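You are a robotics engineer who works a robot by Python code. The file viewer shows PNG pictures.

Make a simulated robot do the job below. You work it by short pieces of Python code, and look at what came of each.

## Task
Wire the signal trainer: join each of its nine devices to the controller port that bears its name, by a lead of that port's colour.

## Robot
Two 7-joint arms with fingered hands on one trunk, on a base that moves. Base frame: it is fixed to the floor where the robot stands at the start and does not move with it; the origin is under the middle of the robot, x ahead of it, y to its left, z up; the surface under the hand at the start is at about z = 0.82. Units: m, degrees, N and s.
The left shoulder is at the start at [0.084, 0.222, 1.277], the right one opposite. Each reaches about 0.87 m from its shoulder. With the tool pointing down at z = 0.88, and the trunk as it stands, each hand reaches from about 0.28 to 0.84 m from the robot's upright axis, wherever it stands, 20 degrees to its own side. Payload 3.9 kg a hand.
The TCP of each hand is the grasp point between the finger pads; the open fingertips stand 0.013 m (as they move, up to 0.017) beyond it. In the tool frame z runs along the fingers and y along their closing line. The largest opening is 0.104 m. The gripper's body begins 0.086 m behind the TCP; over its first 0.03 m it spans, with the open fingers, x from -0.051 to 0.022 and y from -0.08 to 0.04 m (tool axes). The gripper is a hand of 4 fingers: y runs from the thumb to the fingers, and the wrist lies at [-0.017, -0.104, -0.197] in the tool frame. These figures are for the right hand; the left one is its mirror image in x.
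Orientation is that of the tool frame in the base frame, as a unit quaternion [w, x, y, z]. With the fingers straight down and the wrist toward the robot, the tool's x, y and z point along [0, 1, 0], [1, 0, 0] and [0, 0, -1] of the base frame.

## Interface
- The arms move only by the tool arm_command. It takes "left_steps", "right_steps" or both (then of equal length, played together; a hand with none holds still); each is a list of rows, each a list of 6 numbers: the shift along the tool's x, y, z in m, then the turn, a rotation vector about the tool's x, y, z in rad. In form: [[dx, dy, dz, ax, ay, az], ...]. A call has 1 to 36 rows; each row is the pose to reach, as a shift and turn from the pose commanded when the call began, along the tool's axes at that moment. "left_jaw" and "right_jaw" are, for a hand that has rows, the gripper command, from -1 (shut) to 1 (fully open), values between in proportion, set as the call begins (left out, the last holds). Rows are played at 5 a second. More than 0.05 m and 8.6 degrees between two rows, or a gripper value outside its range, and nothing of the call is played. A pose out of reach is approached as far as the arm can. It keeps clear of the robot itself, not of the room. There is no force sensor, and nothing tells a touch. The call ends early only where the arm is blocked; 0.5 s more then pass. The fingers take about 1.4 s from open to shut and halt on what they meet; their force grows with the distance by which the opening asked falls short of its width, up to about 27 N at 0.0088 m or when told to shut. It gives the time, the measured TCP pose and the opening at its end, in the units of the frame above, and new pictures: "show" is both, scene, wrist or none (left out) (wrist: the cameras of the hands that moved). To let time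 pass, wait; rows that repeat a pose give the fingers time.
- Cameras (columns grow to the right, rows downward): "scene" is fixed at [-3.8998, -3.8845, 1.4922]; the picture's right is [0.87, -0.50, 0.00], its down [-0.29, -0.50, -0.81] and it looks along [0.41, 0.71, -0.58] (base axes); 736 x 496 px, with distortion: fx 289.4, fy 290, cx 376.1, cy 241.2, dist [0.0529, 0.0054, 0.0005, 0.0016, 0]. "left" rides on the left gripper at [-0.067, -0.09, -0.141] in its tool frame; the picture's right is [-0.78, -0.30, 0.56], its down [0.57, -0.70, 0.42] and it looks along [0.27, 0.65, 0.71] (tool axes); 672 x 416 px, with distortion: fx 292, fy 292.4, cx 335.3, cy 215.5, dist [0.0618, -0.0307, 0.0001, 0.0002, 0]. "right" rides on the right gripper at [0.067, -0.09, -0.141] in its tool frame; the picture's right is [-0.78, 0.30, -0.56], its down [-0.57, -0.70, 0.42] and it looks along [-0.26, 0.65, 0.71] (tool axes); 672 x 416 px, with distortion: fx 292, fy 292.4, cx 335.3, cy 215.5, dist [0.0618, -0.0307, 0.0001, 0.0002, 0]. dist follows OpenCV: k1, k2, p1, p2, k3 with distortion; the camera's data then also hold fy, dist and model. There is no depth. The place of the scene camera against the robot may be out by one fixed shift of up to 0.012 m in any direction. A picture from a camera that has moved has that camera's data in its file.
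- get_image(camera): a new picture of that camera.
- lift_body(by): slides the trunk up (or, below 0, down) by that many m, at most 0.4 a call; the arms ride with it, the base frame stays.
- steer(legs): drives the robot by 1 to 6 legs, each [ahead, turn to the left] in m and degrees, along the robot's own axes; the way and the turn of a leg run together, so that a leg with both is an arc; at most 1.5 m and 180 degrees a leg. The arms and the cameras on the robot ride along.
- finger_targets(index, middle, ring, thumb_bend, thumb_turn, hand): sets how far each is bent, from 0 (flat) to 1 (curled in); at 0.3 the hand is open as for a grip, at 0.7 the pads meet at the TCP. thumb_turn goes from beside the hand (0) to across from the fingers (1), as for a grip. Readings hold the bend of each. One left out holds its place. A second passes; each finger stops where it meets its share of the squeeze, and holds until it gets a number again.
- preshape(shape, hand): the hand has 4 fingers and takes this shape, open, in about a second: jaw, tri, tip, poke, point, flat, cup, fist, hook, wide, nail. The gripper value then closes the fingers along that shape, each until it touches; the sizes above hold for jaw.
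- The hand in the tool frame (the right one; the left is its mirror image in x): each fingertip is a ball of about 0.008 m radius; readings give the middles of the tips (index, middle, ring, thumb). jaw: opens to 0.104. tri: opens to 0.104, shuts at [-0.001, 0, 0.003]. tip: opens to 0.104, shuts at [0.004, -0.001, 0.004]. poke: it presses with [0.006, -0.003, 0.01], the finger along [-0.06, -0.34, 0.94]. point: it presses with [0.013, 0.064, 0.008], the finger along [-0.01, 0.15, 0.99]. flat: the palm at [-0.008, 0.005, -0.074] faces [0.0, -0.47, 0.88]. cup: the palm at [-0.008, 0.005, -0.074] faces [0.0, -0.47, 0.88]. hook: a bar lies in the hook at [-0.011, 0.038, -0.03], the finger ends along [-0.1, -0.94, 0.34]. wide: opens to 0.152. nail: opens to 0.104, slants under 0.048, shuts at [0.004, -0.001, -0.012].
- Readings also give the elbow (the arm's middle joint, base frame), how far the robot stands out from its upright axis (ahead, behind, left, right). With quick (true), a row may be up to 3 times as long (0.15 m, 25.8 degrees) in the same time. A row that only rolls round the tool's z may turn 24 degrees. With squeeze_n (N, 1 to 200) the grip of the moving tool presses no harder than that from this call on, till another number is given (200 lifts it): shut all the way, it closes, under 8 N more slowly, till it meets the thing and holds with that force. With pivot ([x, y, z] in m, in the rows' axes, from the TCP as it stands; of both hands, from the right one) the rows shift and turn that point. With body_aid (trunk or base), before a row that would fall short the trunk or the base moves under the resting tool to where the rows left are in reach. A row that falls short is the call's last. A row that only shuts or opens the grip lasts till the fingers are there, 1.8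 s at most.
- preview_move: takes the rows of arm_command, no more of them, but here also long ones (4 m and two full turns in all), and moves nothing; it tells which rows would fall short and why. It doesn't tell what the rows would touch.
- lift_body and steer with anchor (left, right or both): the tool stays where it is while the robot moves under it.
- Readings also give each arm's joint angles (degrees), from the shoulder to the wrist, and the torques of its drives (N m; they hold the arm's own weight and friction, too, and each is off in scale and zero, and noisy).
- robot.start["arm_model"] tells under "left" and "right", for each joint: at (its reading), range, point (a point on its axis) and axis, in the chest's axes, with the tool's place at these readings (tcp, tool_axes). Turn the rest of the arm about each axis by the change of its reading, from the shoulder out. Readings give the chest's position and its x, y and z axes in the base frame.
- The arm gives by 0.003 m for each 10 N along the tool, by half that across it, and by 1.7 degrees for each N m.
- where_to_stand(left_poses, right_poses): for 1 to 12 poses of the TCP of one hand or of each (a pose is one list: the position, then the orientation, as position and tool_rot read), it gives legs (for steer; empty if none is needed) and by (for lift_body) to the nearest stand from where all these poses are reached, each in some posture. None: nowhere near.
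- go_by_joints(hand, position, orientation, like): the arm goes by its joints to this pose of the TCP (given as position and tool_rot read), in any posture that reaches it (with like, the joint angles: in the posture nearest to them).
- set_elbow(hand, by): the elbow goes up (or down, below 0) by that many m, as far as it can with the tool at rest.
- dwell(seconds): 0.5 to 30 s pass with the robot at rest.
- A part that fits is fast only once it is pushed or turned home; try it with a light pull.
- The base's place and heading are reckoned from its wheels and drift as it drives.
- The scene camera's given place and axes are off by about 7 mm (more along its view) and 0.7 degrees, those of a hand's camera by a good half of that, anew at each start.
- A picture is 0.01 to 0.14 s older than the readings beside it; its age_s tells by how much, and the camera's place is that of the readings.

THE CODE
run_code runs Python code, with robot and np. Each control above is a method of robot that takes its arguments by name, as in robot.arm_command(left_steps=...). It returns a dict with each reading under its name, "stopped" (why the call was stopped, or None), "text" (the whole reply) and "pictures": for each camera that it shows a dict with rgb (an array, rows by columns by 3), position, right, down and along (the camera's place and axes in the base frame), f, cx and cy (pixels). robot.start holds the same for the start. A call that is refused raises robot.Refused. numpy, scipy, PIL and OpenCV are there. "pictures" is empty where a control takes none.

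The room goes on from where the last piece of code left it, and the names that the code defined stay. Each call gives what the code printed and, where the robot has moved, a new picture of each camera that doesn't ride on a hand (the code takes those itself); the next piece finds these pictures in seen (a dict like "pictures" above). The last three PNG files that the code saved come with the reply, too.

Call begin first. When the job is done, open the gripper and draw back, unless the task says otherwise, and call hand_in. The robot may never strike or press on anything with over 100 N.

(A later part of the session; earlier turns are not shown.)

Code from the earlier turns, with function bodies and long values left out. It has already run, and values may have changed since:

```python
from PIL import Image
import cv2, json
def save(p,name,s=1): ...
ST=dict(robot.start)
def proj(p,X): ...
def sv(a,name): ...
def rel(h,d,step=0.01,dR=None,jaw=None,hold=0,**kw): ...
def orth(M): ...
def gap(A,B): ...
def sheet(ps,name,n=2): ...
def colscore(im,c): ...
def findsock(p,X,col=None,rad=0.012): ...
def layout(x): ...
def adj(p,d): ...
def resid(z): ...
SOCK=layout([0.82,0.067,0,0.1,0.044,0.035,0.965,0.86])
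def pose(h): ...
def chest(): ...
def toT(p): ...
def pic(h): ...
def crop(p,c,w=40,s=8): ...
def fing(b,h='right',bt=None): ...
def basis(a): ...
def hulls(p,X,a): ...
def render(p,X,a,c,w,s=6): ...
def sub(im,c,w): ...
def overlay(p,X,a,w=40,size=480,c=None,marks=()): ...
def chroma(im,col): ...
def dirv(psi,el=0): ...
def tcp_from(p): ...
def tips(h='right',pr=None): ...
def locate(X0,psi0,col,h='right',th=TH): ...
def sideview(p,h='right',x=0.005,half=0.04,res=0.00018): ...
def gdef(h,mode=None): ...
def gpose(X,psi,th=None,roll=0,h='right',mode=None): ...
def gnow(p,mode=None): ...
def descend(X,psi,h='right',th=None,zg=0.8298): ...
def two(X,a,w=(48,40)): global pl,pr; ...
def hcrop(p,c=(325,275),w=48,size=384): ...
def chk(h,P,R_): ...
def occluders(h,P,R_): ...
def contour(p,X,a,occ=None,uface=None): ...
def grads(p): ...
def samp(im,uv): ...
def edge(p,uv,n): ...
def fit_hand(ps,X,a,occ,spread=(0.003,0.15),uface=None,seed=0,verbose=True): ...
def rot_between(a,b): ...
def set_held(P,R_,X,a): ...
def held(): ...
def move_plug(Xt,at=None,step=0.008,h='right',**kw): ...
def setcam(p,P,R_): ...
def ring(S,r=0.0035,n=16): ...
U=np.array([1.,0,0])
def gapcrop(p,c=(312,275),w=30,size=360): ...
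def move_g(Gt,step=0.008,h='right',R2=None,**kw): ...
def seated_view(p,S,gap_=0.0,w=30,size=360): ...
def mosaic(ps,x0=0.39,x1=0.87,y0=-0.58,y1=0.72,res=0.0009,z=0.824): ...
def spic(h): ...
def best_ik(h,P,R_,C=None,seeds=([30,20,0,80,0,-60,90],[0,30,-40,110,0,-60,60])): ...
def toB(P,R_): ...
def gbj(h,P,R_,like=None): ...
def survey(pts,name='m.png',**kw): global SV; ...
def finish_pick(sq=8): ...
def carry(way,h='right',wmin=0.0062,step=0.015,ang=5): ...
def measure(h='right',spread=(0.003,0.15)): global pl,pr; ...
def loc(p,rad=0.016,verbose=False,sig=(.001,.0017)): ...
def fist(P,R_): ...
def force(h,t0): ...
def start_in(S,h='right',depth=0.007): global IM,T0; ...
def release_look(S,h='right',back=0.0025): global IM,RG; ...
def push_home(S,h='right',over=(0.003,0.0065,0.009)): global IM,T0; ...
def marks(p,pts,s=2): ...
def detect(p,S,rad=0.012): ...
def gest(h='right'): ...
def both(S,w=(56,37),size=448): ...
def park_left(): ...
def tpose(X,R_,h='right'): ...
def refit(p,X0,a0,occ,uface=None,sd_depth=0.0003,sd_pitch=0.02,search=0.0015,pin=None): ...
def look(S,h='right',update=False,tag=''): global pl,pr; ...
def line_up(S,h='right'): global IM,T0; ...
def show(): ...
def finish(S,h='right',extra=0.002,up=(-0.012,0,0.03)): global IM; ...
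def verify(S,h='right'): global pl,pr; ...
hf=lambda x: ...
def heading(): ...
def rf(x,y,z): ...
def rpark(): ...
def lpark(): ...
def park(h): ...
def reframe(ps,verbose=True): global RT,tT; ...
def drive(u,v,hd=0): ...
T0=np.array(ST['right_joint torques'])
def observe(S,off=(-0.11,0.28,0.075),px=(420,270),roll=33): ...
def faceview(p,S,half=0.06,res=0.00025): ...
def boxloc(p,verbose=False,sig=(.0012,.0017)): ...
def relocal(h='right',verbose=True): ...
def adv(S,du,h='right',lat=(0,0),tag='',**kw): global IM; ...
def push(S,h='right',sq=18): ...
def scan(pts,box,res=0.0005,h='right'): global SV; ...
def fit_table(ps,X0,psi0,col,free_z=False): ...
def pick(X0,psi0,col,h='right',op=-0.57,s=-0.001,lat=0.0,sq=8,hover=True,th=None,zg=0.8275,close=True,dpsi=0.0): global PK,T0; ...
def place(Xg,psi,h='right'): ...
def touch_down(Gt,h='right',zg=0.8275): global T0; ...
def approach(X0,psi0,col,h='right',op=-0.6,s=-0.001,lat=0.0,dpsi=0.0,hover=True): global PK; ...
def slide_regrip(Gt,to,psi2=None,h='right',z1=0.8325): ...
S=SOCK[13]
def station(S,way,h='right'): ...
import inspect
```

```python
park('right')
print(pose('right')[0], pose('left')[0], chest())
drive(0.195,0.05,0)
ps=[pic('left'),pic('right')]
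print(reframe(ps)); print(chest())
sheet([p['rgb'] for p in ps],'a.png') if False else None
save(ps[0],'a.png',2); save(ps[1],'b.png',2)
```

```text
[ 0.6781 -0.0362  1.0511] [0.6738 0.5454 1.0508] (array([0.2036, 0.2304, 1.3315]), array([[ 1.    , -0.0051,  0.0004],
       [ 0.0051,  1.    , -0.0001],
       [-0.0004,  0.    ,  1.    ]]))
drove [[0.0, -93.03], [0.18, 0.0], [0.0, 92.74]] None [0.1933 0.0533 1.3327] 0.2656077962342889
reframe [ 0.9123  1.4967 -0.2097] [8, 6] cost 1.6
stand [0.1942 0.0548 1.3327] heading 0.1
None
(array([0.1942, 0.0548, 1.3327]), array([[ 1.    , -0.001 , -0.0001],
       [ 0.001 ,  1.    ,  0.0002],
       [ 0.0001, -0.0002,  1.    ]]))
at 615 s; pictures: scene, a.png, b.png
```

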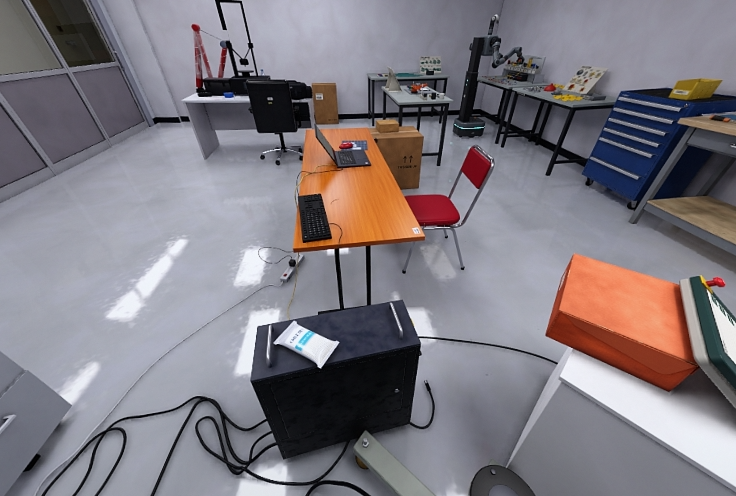

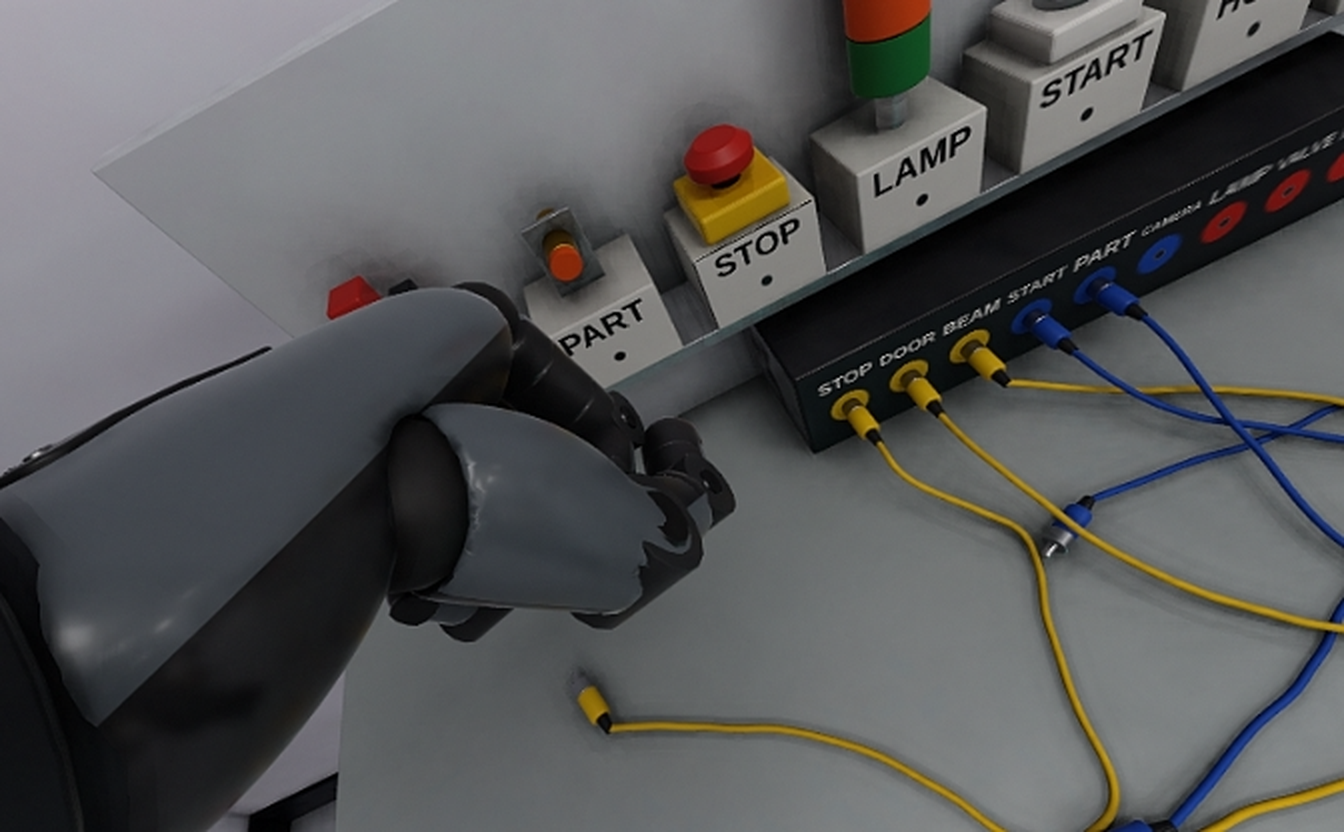

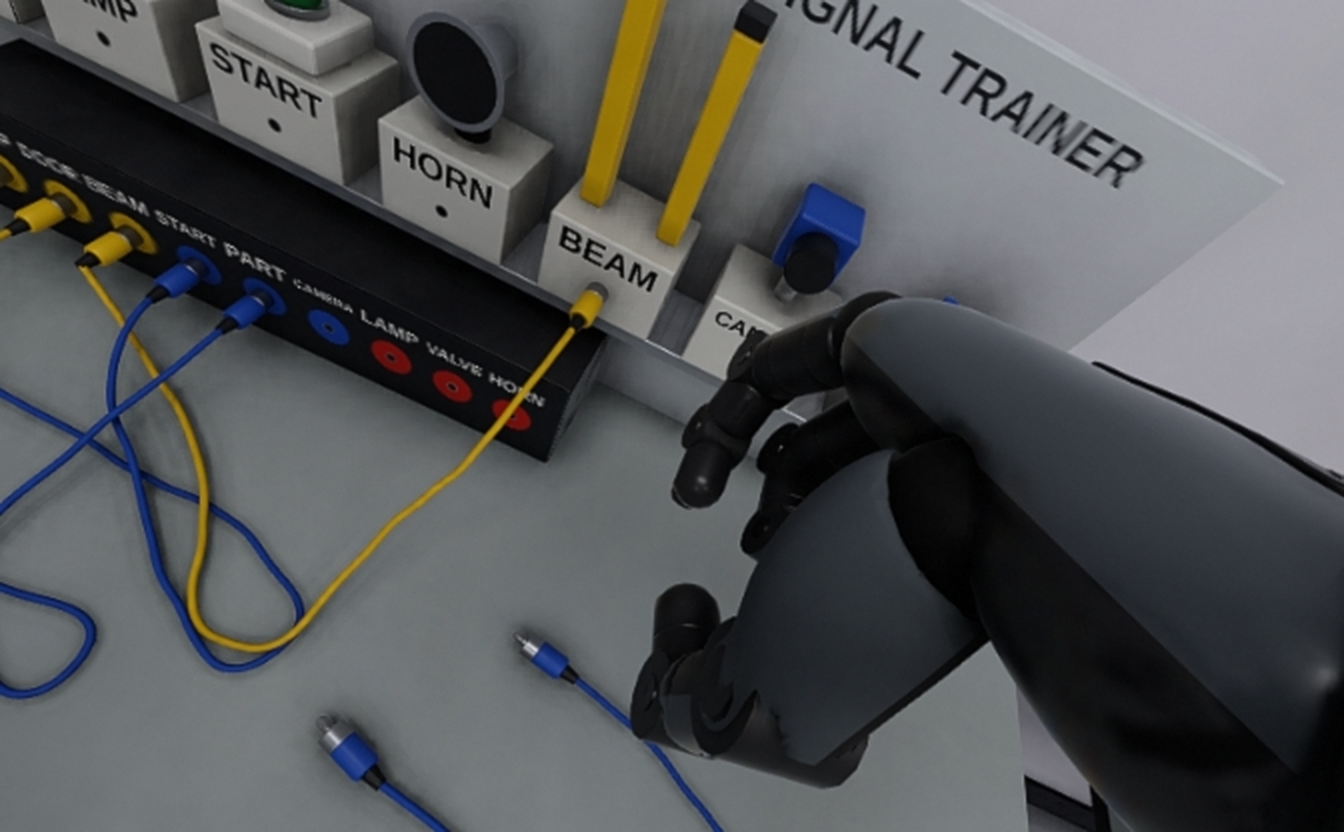

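```python
scan([([0.66,-0.10,0.99],60),([0.64,-0.25,0.99],60),([0.62,-0.40,0.99],70)],(0.40,0.85,-0.52,0.30))
```

```text
at 619 s; pictures: scene, m.png
```

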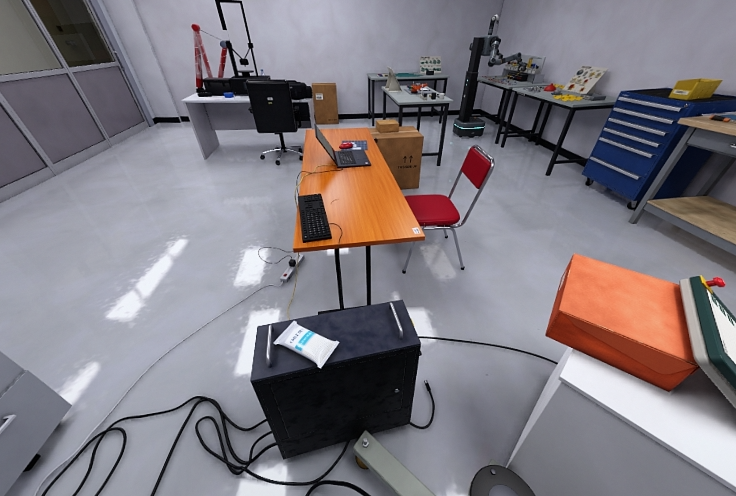

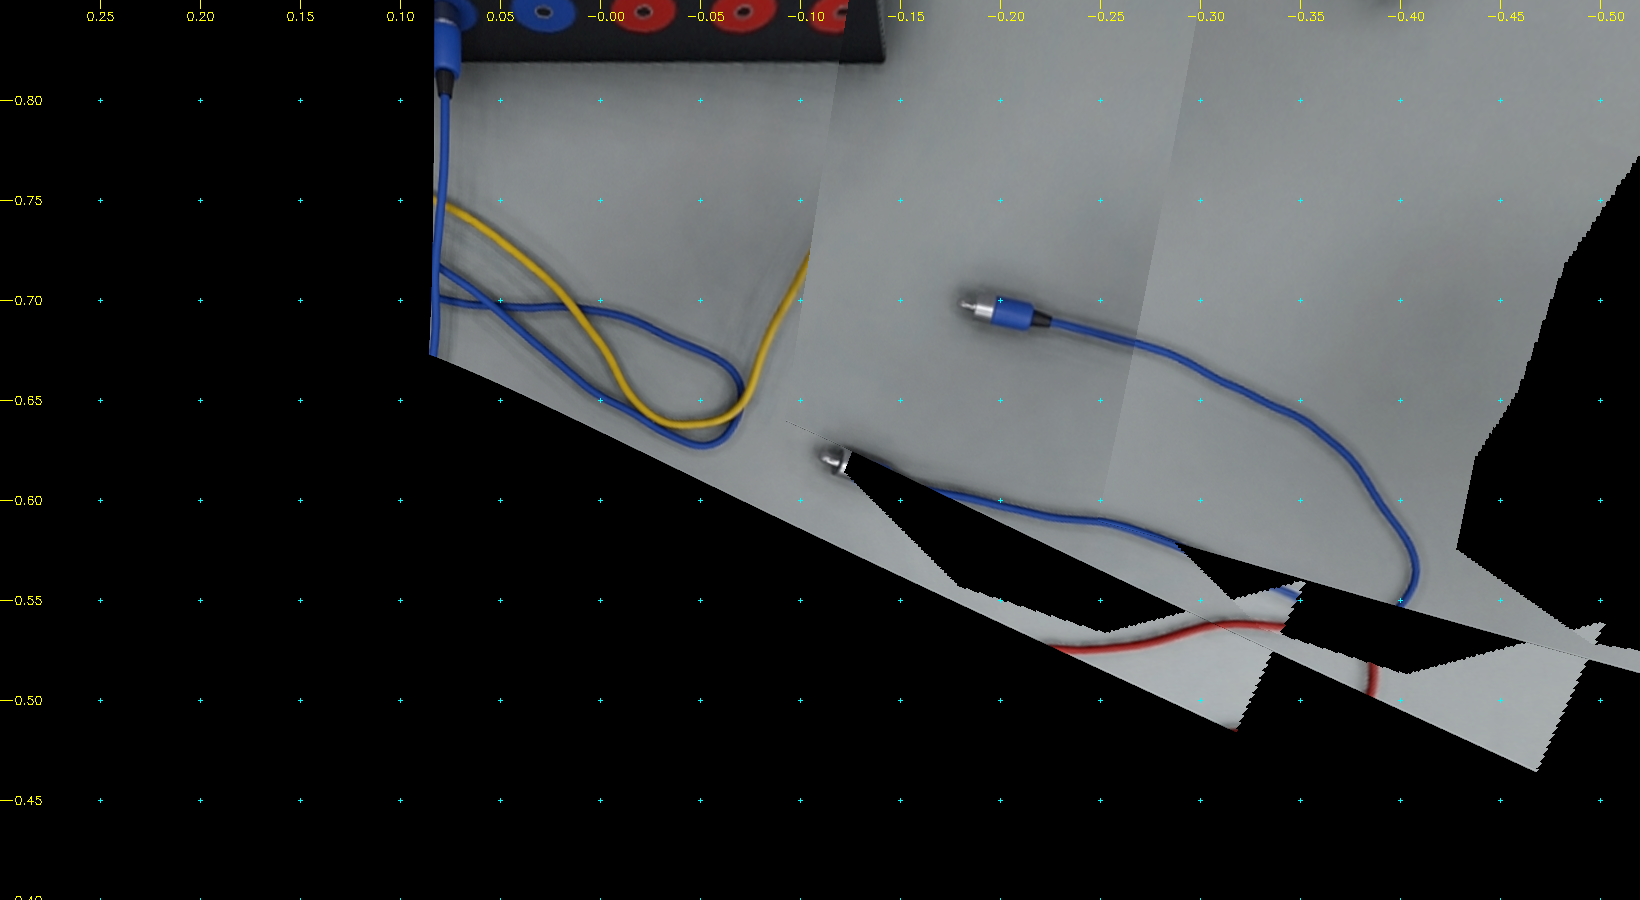

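```python
pick((0.695,-0.203),80,'b',op=-0.57)
```

```text
2nd fit [-0.4  1.   0. ]
plug at [ 0.6925 -0.2047  0.8268] psi 78.2
  z 0.8275 read 0.8295 F [ 0.9  0.3 -7.7]
down [-12.  16. -10.  99.  14. -46.  43.]
width 0.0141 0.0081 [0.0082, 0.009, -0.0119] [-0.0004, -0.0162, -0.0134]
at 626 s; pictures: scene, a.png
```

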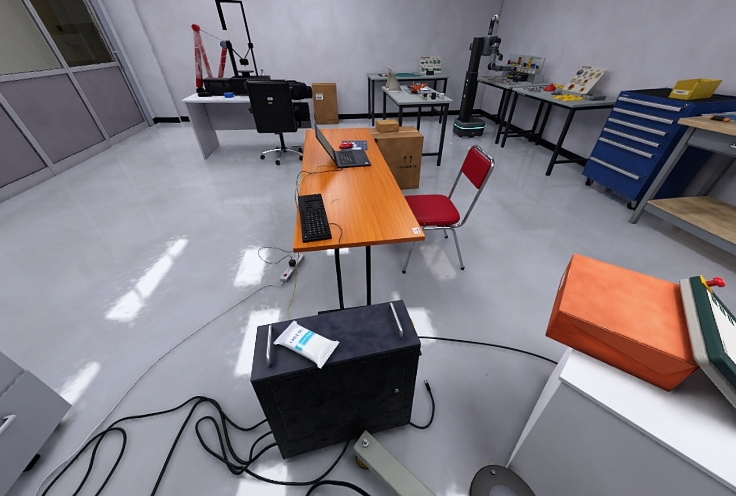

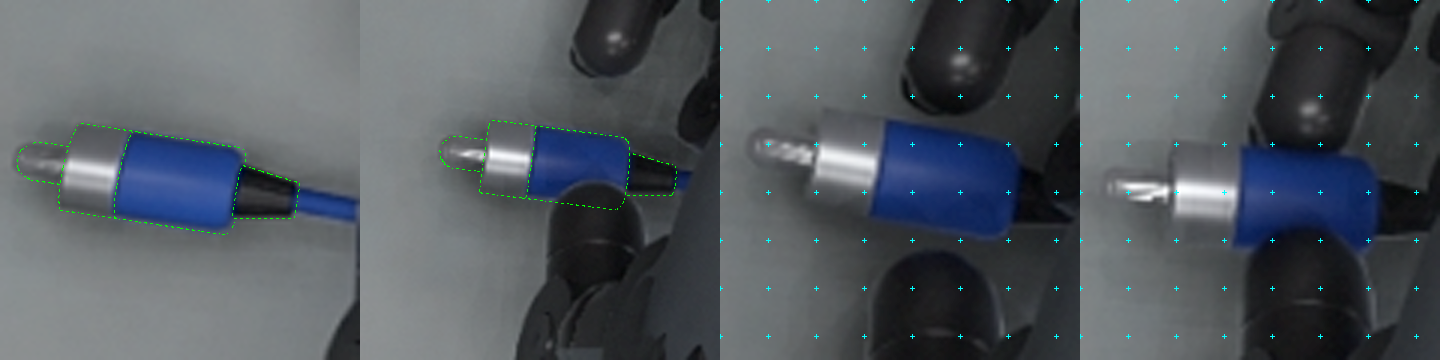

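```python
S=SOCK[7]; v=S[1]
station(S,[([0.69,-0.21,0.89],70,0),([0.71,-0.225,0.95],30,15),([0.75,v,0.969],-4,20),([0.775,v,0.969],-4,20)])
```

```text
[0.69, -0.21, 0.89] 0.0081 [-14  13  -8 110   6 -57  52]
[0.71, -0.225, 0.95] 0.0081 [ -3  11 -10 113  -5 -88  96]
[0.75, np.float64(-0.23300000000000004), 0.969] 0.0081 [  10   11  -11  102   -6 -102  131]
[0.775, np.float64(-0.23300000000000004), 0.969] 0.0081 [  14   11  -10   97   -6 -100  131]
obs [ 0.7794 -0.0982  1.0205] zmin 1.002 umax 0.825 gap 0.074
left [ 64.  30. -96.  76.  54.  34.  21.]
right loc [7, 8] [-0.2  0.5  0.5 -1.2  0.3  1.7] res 0.07
left loc [7, 8] [-0.7  0.2  0.2 -0.7 -0.3  0.6] res 0.09
 plug [ 0.7748 -0.2324  0.9659] yaw -1.3 pitch 4.8 tip [ 0.7992 -0.2329  0.9679] [(167, 202), (81, 92)] rms 0.52 sd [0.0525 0.0428 0.1    0.1711 0.4632]
  in grip (along,side,down) mm [ 0.5245 -1.5556  2.8702] angles [-4.1494 -3.5535]
at 637 s; pictures: scene, a.png
```

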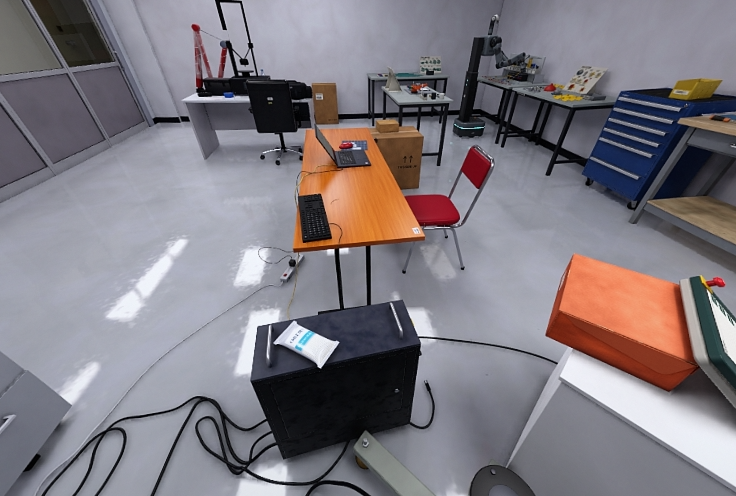

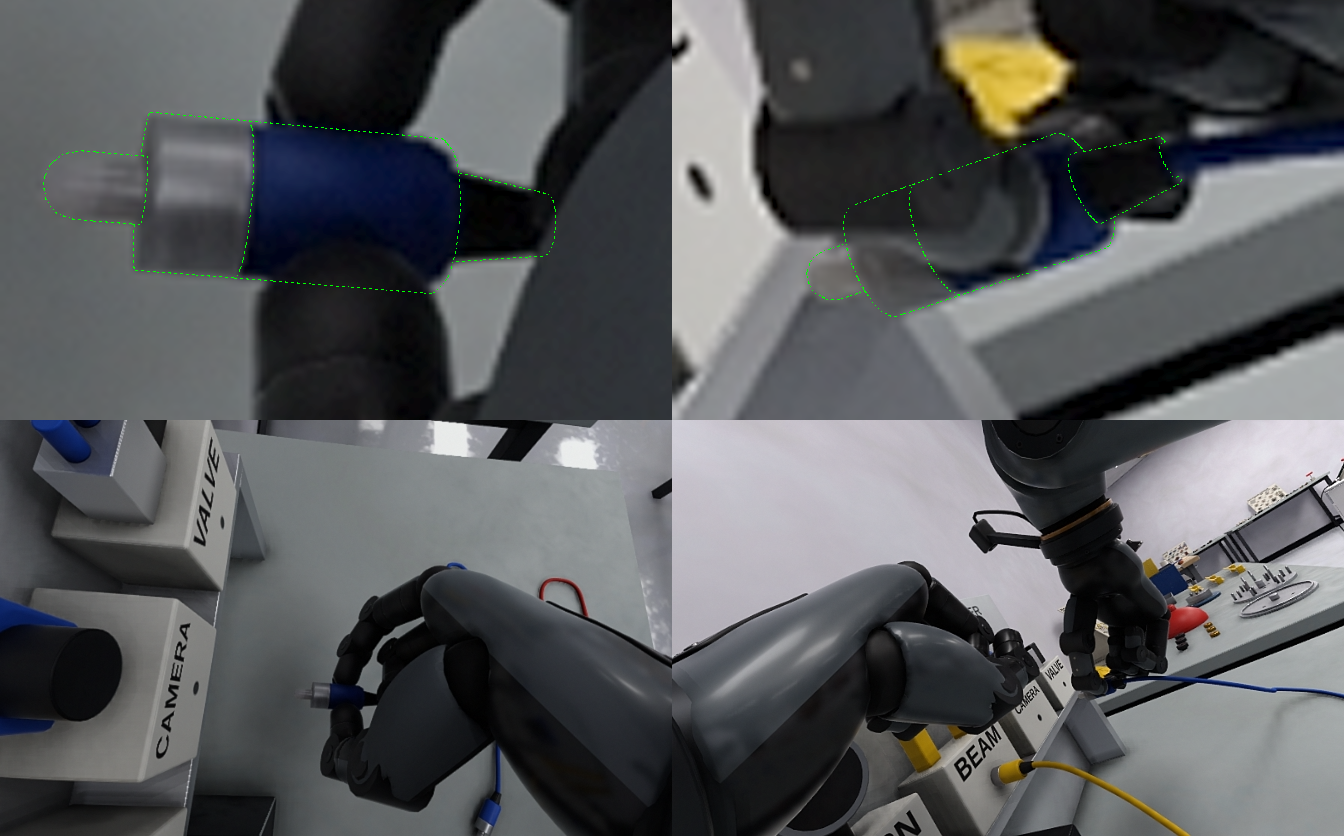

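```python
line_up(S)
if push(S): finish(S)
```

```text
pre lm [] slip [-0.   0.1  0. ] yaw 0.3 pitch 0.1 tipc-sock [-7.6  0.   1.2] gap 13.6 w 0.0081 q 0.88
pre lm [] slip [ 0. -0. -0.] yaw -0.1 pitch -0.1 tipc-sock [-8.6  0.4  0.8] gap 14.6 w 0.0081 q 0.87
pre lm [] slip [-0.  0.  0.] yaw -0.1 pitch -0.1 tipc-sock [-7.3  0.2  0.1] gap 13.3 w 0.0081 q 0.89
 cmd 3.0 F [1.7 0.3 1.2] lm [] slip [-0.8  0.1  0.2] yaw 1.3 pitch -0.2 tipc-sock [-1.8 -0.3 -0.7] gap 7.8 w 0.0083 q 0.75
 cmd 6.0 F [3.4 0.9 1.4] lm [] slip [-1.6 -0.5  0.3] yaw 2.7 pitch -0.3 tipc-sock [-0.7 -0.6 -0.9] gap 6.7 w 0.0077 q 0.58
 cmd 8.5 F [5.3 1.9 2.3] lm [] slip [-0.5  0.1  0.1] yaw 3.2 pitch -0.3 tipc-sock [-0.  -0.2 -0.5] gap 6.0 w 0.0063 q 0.55
 cmd 11.0 F [7.3 2.8 2.6] lm [] slip [ 0.7 -0.1 -0.2] yaw 3.3 pitch -0.4 tipc-sock [ 1.8  0.3 -0.1] gap 4.2 w 0.0063 q 0.53
 cmd 13.5 F [10.1  3.1  2.9] lm [] slip [-1.3  0.3  0.3] yaw 5.2 pitch -0.4 tipc-sock [2.1 2.2 0.9] gap 3.9 w 0.0063 q 0.50
 cmd 16.0 F [14.9  3.6  1.1] lm [] slip [-0.7 -0.   0.2] yaw 4.5 pitch -0.3 tipc-sock [2.  2.3 0.4] gap 3.9 w 0.0066 q 0.41
 cmd 18.5 F [15.5  3.8  1.1] lm [] slip [-0.1 -0.1  0. ] yaw 4.8 pitch -0.2 tipc-sock [3.1 1.8 0. ] gap 2.8 w 0.0065 q 0.32
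 cmd 21.0 F [17.4  2.2  1.4] lm [] slip [-2.5 -0.   0.6] yaw 5.6 pitch -0.2 tipc-sock [3.3 1.4 0.1] gap 2.7 w 0.0061 q 0.28
at 648 s; pictures: scene, a.png
```

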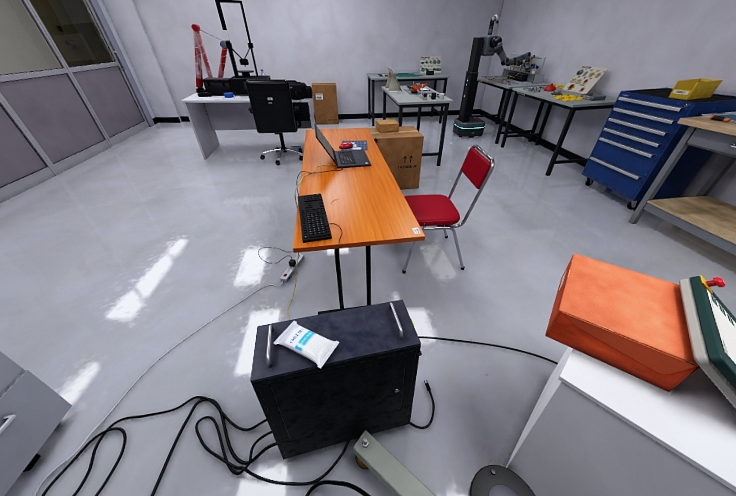

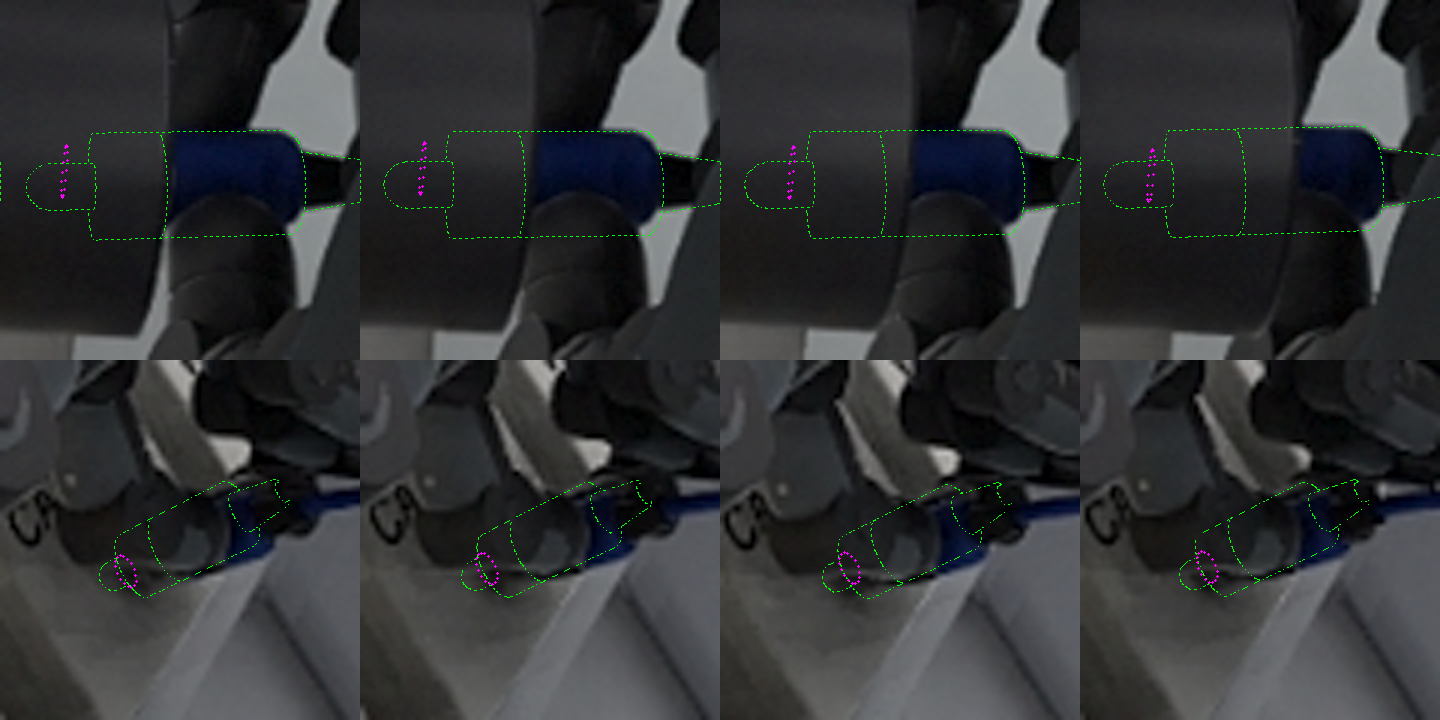

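```python
pl=pic('left'); pr=pic('right')
save(pl,'a.png',2); save(pr,'b.png',2)
print(pose('right'))
```

```text
(array([ 0.8404, -0.2291,  0.9527]), array([[ 0.862 , -0.3121,  0.3996],
       [-0.4383, -0.8547,  0.2781],
       [ 0.2547, -0.4148, -0.8735]]))
at 648 s; pictures: a.png, b.png
```

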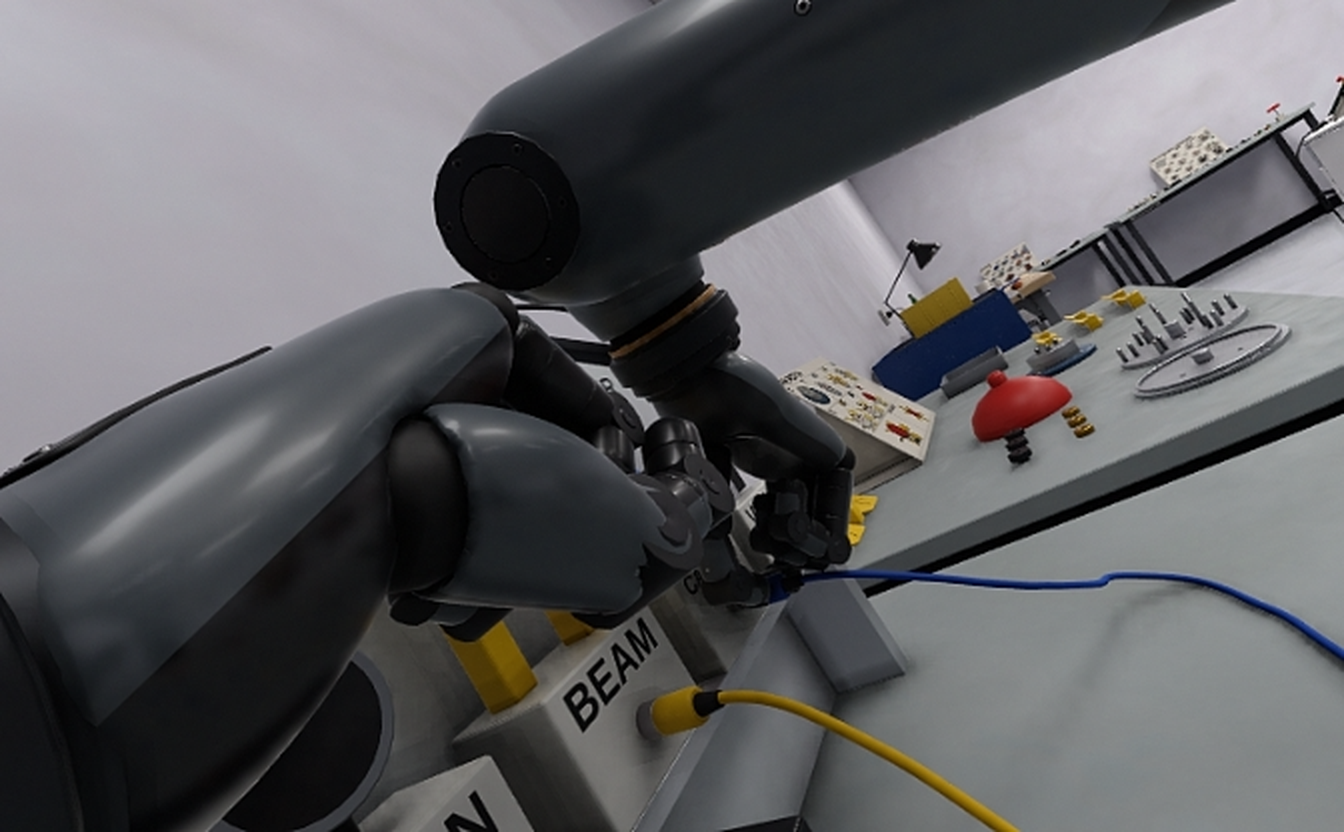

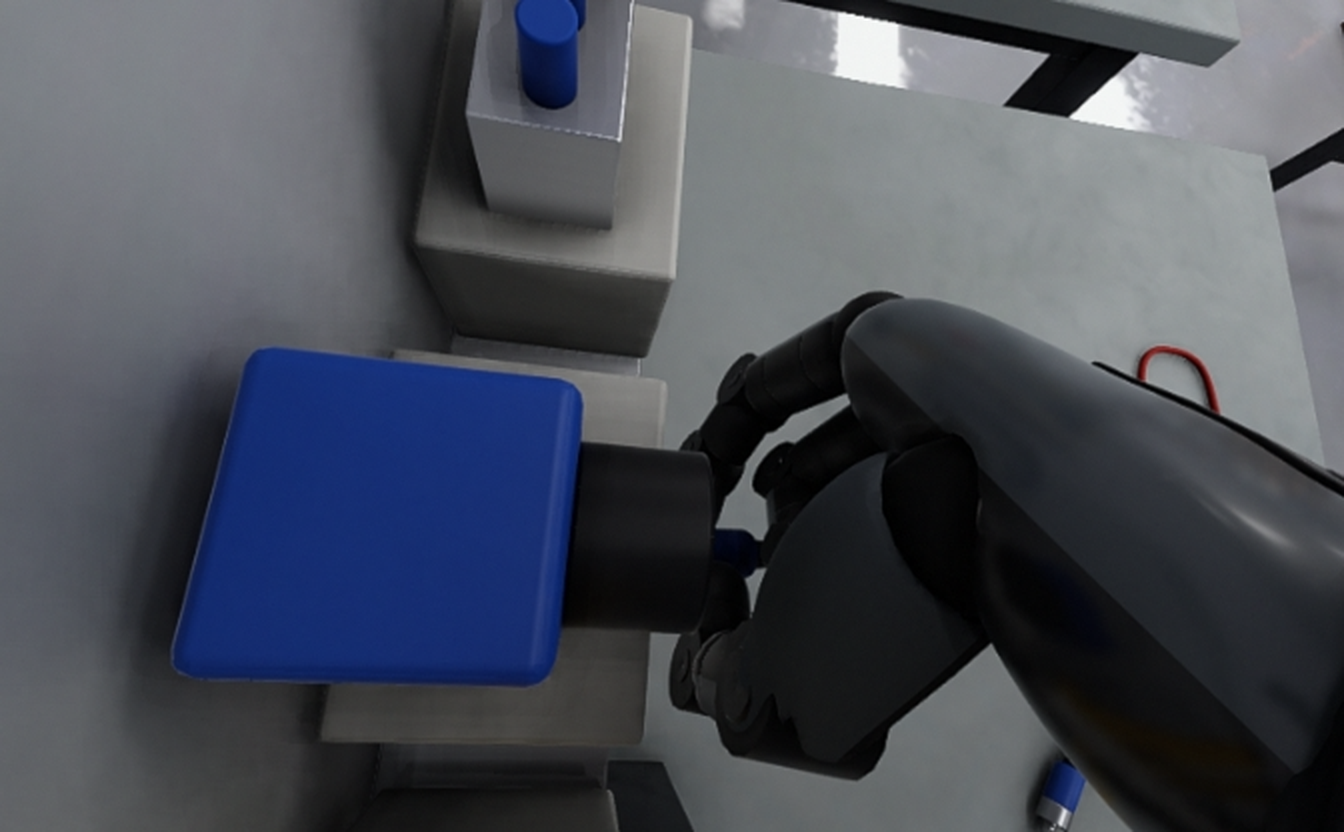

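```python
pl=loc(pic('left'),verbose=True); pr=loc(pic('right'),verbose=True)
sheet([seated_view(pr,S,w=56,size=672),seated_view(pl,S,w=42,size=672)],'a.png')
```

```text
left loc NONE
right loc NONE
at 648 s; pictures: a.png
```

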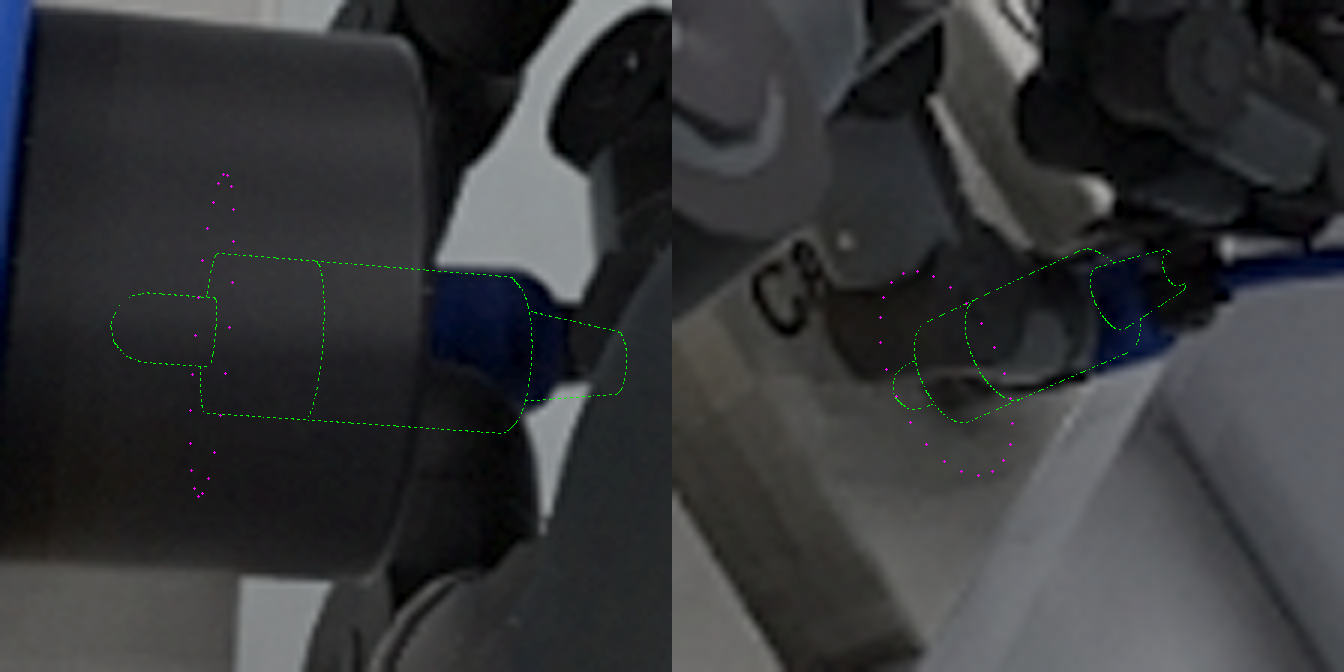

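```python
pl2=adj(pic('left'),np.array([-0.7,0.2,0.2,-0.7,-0.3,0.6])*1e-3)
def pp(g,yaw,pit):
    a=np.array([np.cos(np.radians(yaw))*np.cos(np.radians(pit)),np.sin(np.radians(yaw))*np.cos(np.radians(pit)),np.sin(np.radians(pit))])
    return S-a*(0.0185+g/1000),a
c=np.round(proj(pl2,S-U*0.02)).astype(int)
ims=[]
for g,y,p_ in [(3.5,3,0),(3.5,3,3),(3.5,3,6),(2,3,3),(5,3,3),(5,3,6)]:
    X,a=pp(g,y,p_); ims.append(overlay(pl2,X,a,30,480,c))
sheet(ims,'a.png',3)
```

```text
at 648 s; pictures: a.png
```

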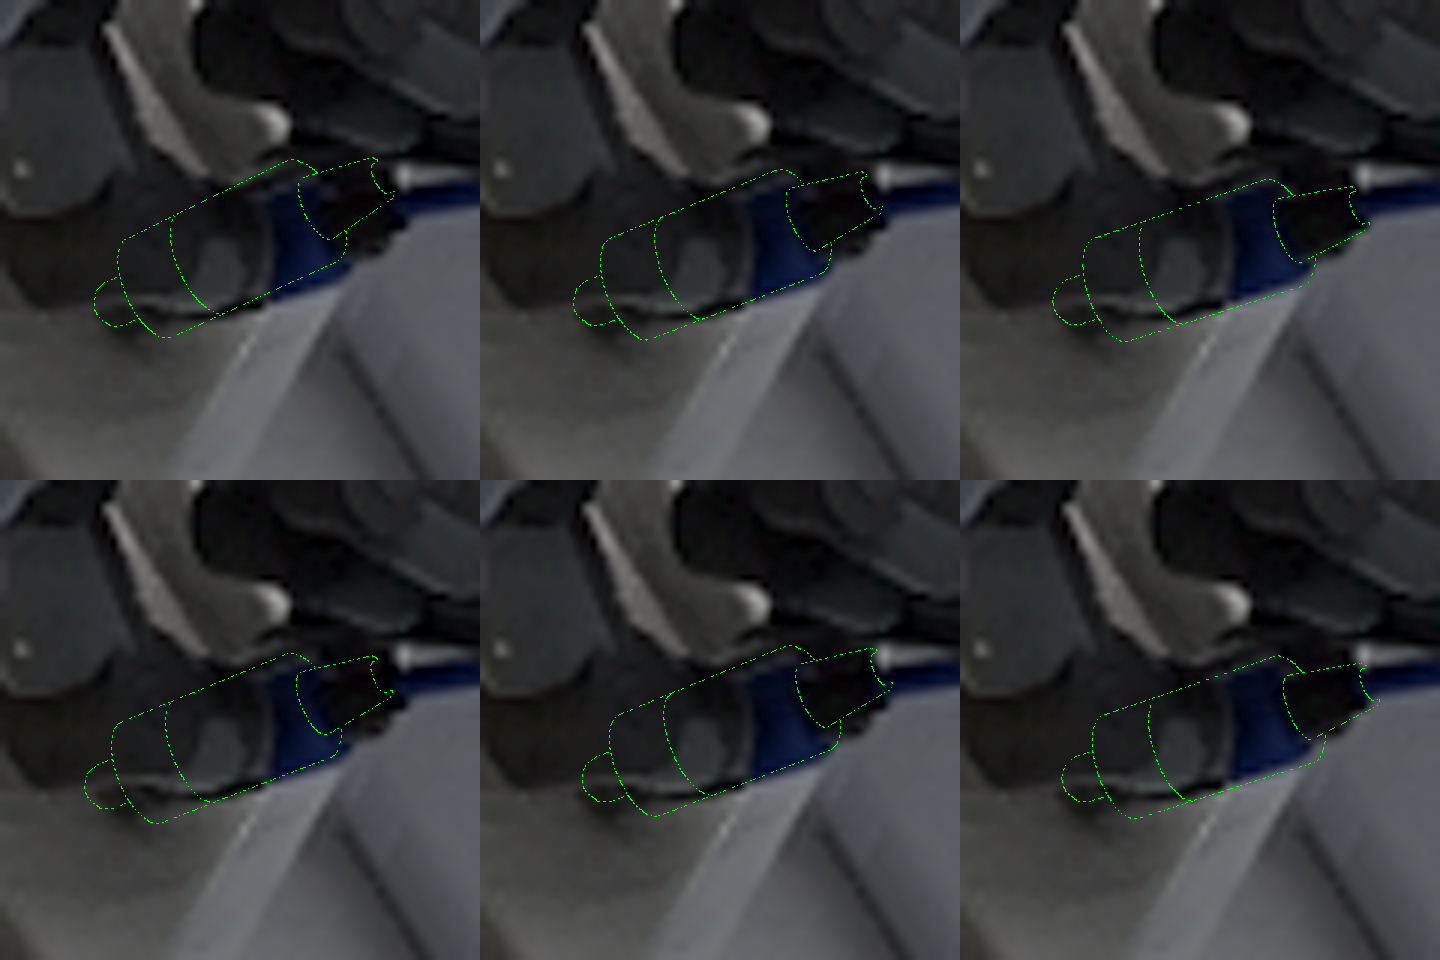

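```python
DL=np.array([-0.7,0.2,0.2,-0.7,-0.3,0.6])*1e-3
def nudge(d,h='right'):
    X,a=held(); move_plug(X+np.array(d)/1000,step=0.002,h=h); print('F',force(h,T0).round(1),'w',ST[h+'_width'])
def two(g=4,y=0,p_=0):
    global pr,pl
    pr=relocal('right',verbose=False); pl=adj(pic('left'),DL); X,a=pp(g,y,p_)
    return [overlay(pr,X,a,42,504,np.round(proj(pr,S-U*0.02)).astype(int)),overlay(pl,X,a,31,504,np.round(proj(pl,S-U*0.02)).astype(int))]
I0=two()
nudge([-5,1.2,1.5]); I1=two()
nudge([0,0.5,1.0]); I2=two()
sheet([I0[0],I1[0],I2[0],I0[1],I1[1],I2[1]],'a.png',3)
```

```text
F [6.6 4.  2.3] w 0.0058
F [6.8 5.1 3.5] w 0.0057
at 649 s; pictures: scene, a.png
```

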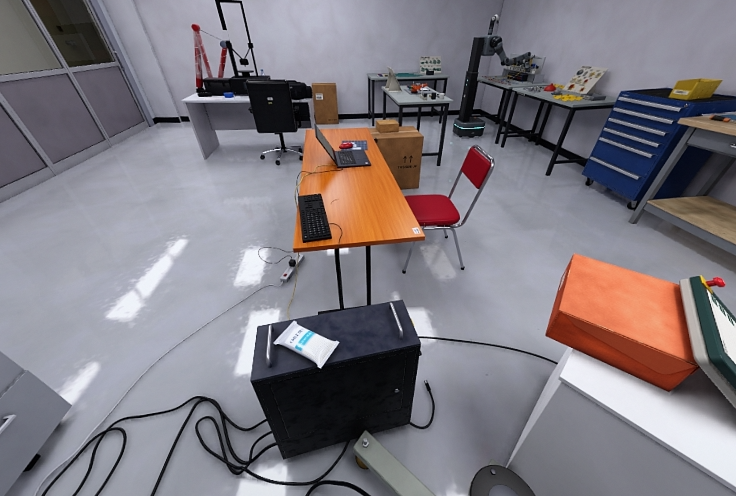

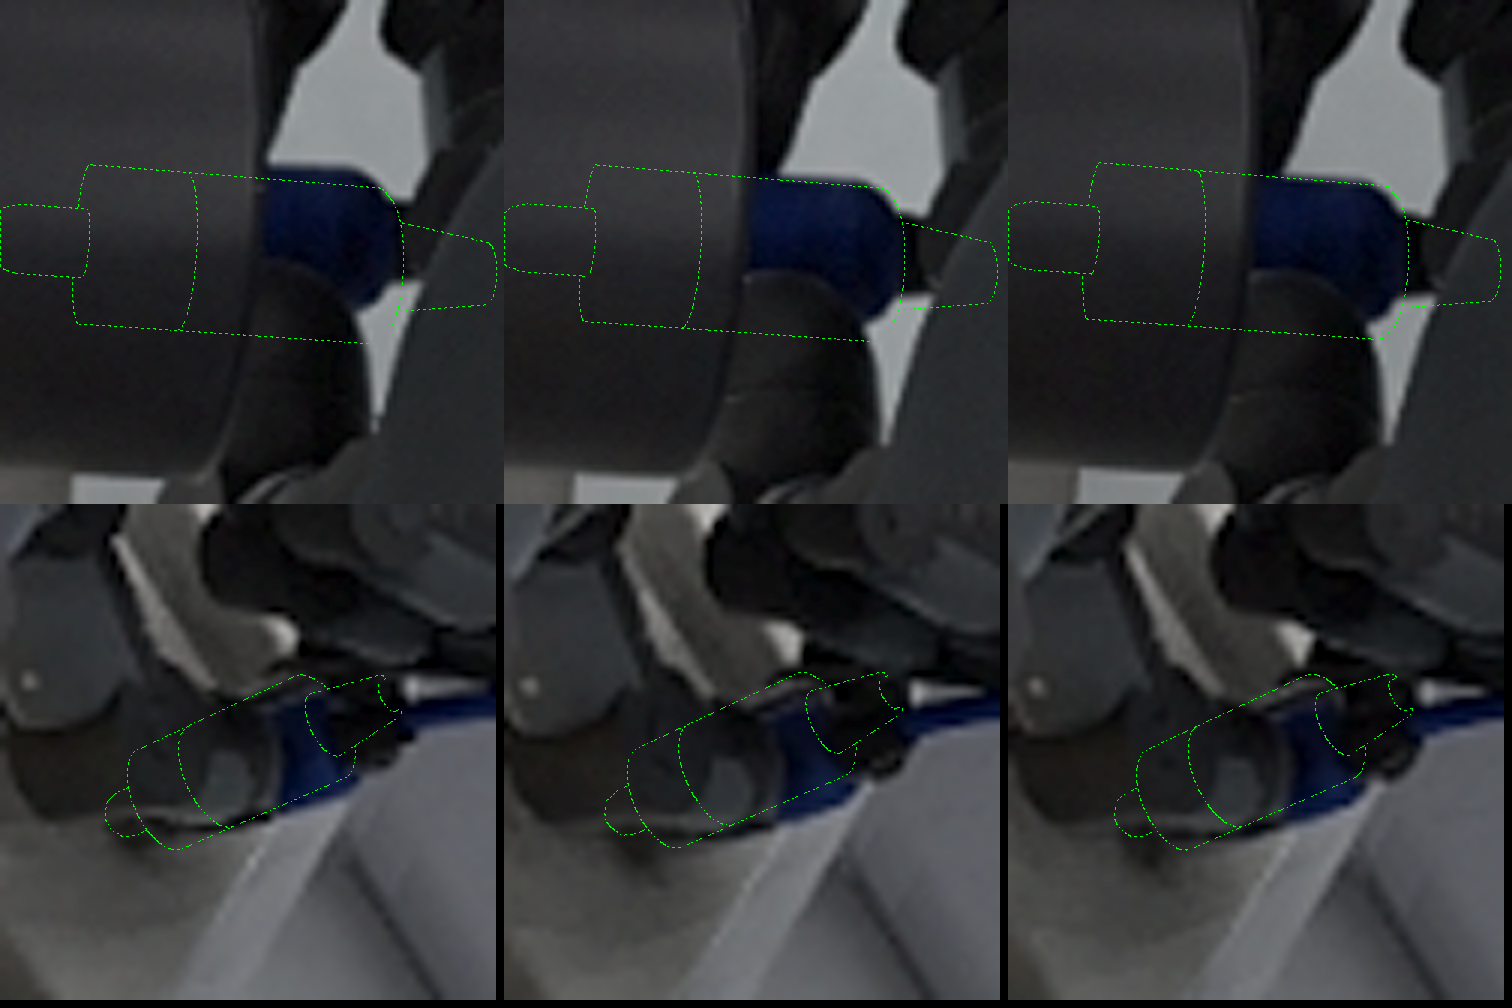

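```python
pl=adj(pic('left'),DL)
Xb,ab,q=refit(pl,SOCK[6]-U*0.0185,U,None,SOCK[6][0],search=0.002); print((Xb-SOCK[6]+U*0.0185)*1000,ab,q)
im=cv2.resize(pl['rgb'][230:400,290:470],None,fx=6,fy=6,interpolation=cv2.INTER_CUBIC); im=(255*(im/255.)**0.7).astype(np.uint8)
for s_ in (6,7,8):
    for uv in proj(pl,np.vstack([ring(SOCK[s_]),SOCK[s_][None]])): cv2.circle(im,tuple(np.round((uv-[290,230]+.5)*6-.5).astype(int)),1,(255,0,255),-1)
sv(im,'a.png'); sv(seated_view(pl,SOCK[6],w=36,size=576),'b.png')
```

```text
[-0.127   0.8612 -2.2486] [ 0.9995 -0.0129  0.0296] 0.9444444444444444
at 649 s; pictures: a.png, b.png
```

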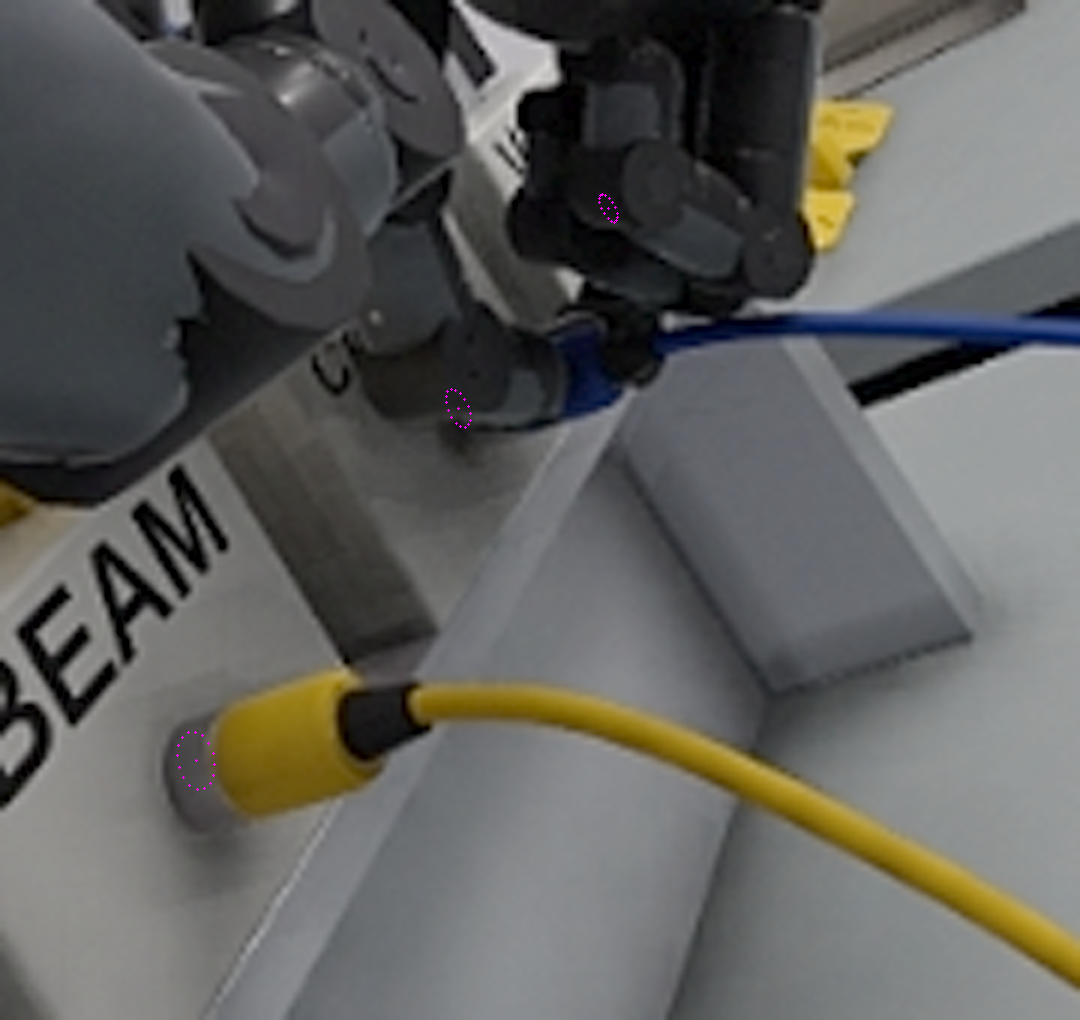

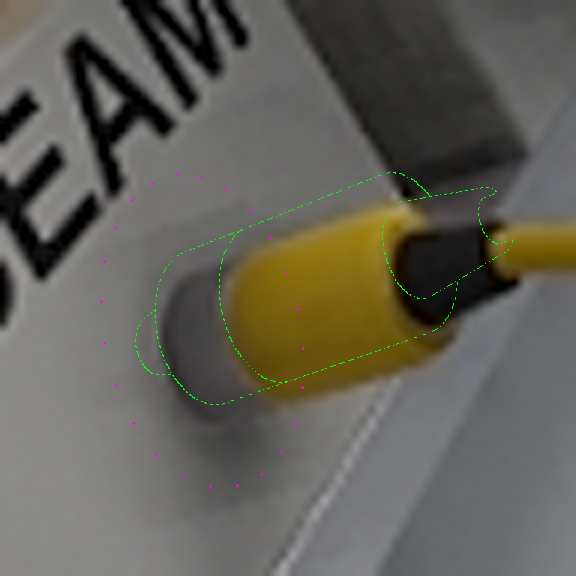

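```python
DL=DL+np.array([0,0,0.0018,0,0,0])
nudge([2,-0.3,-1.5]); I0=two()
nudge([2.5,0.2,0]); I1=two()
nudge([2,0.2,0]); I2=two()
sheet([I0[0],I1[0],I2[0],I0[1],I1[1],I2[1]],'a.png',3)
```

```text
F [10.7  4.9  1.7] w 0.0057
F [11.   4.6  1.9] w 0.0058
F [13.1  4.7  1.2] w 0.0058
at 651 s; pictures: scene, a.png
```

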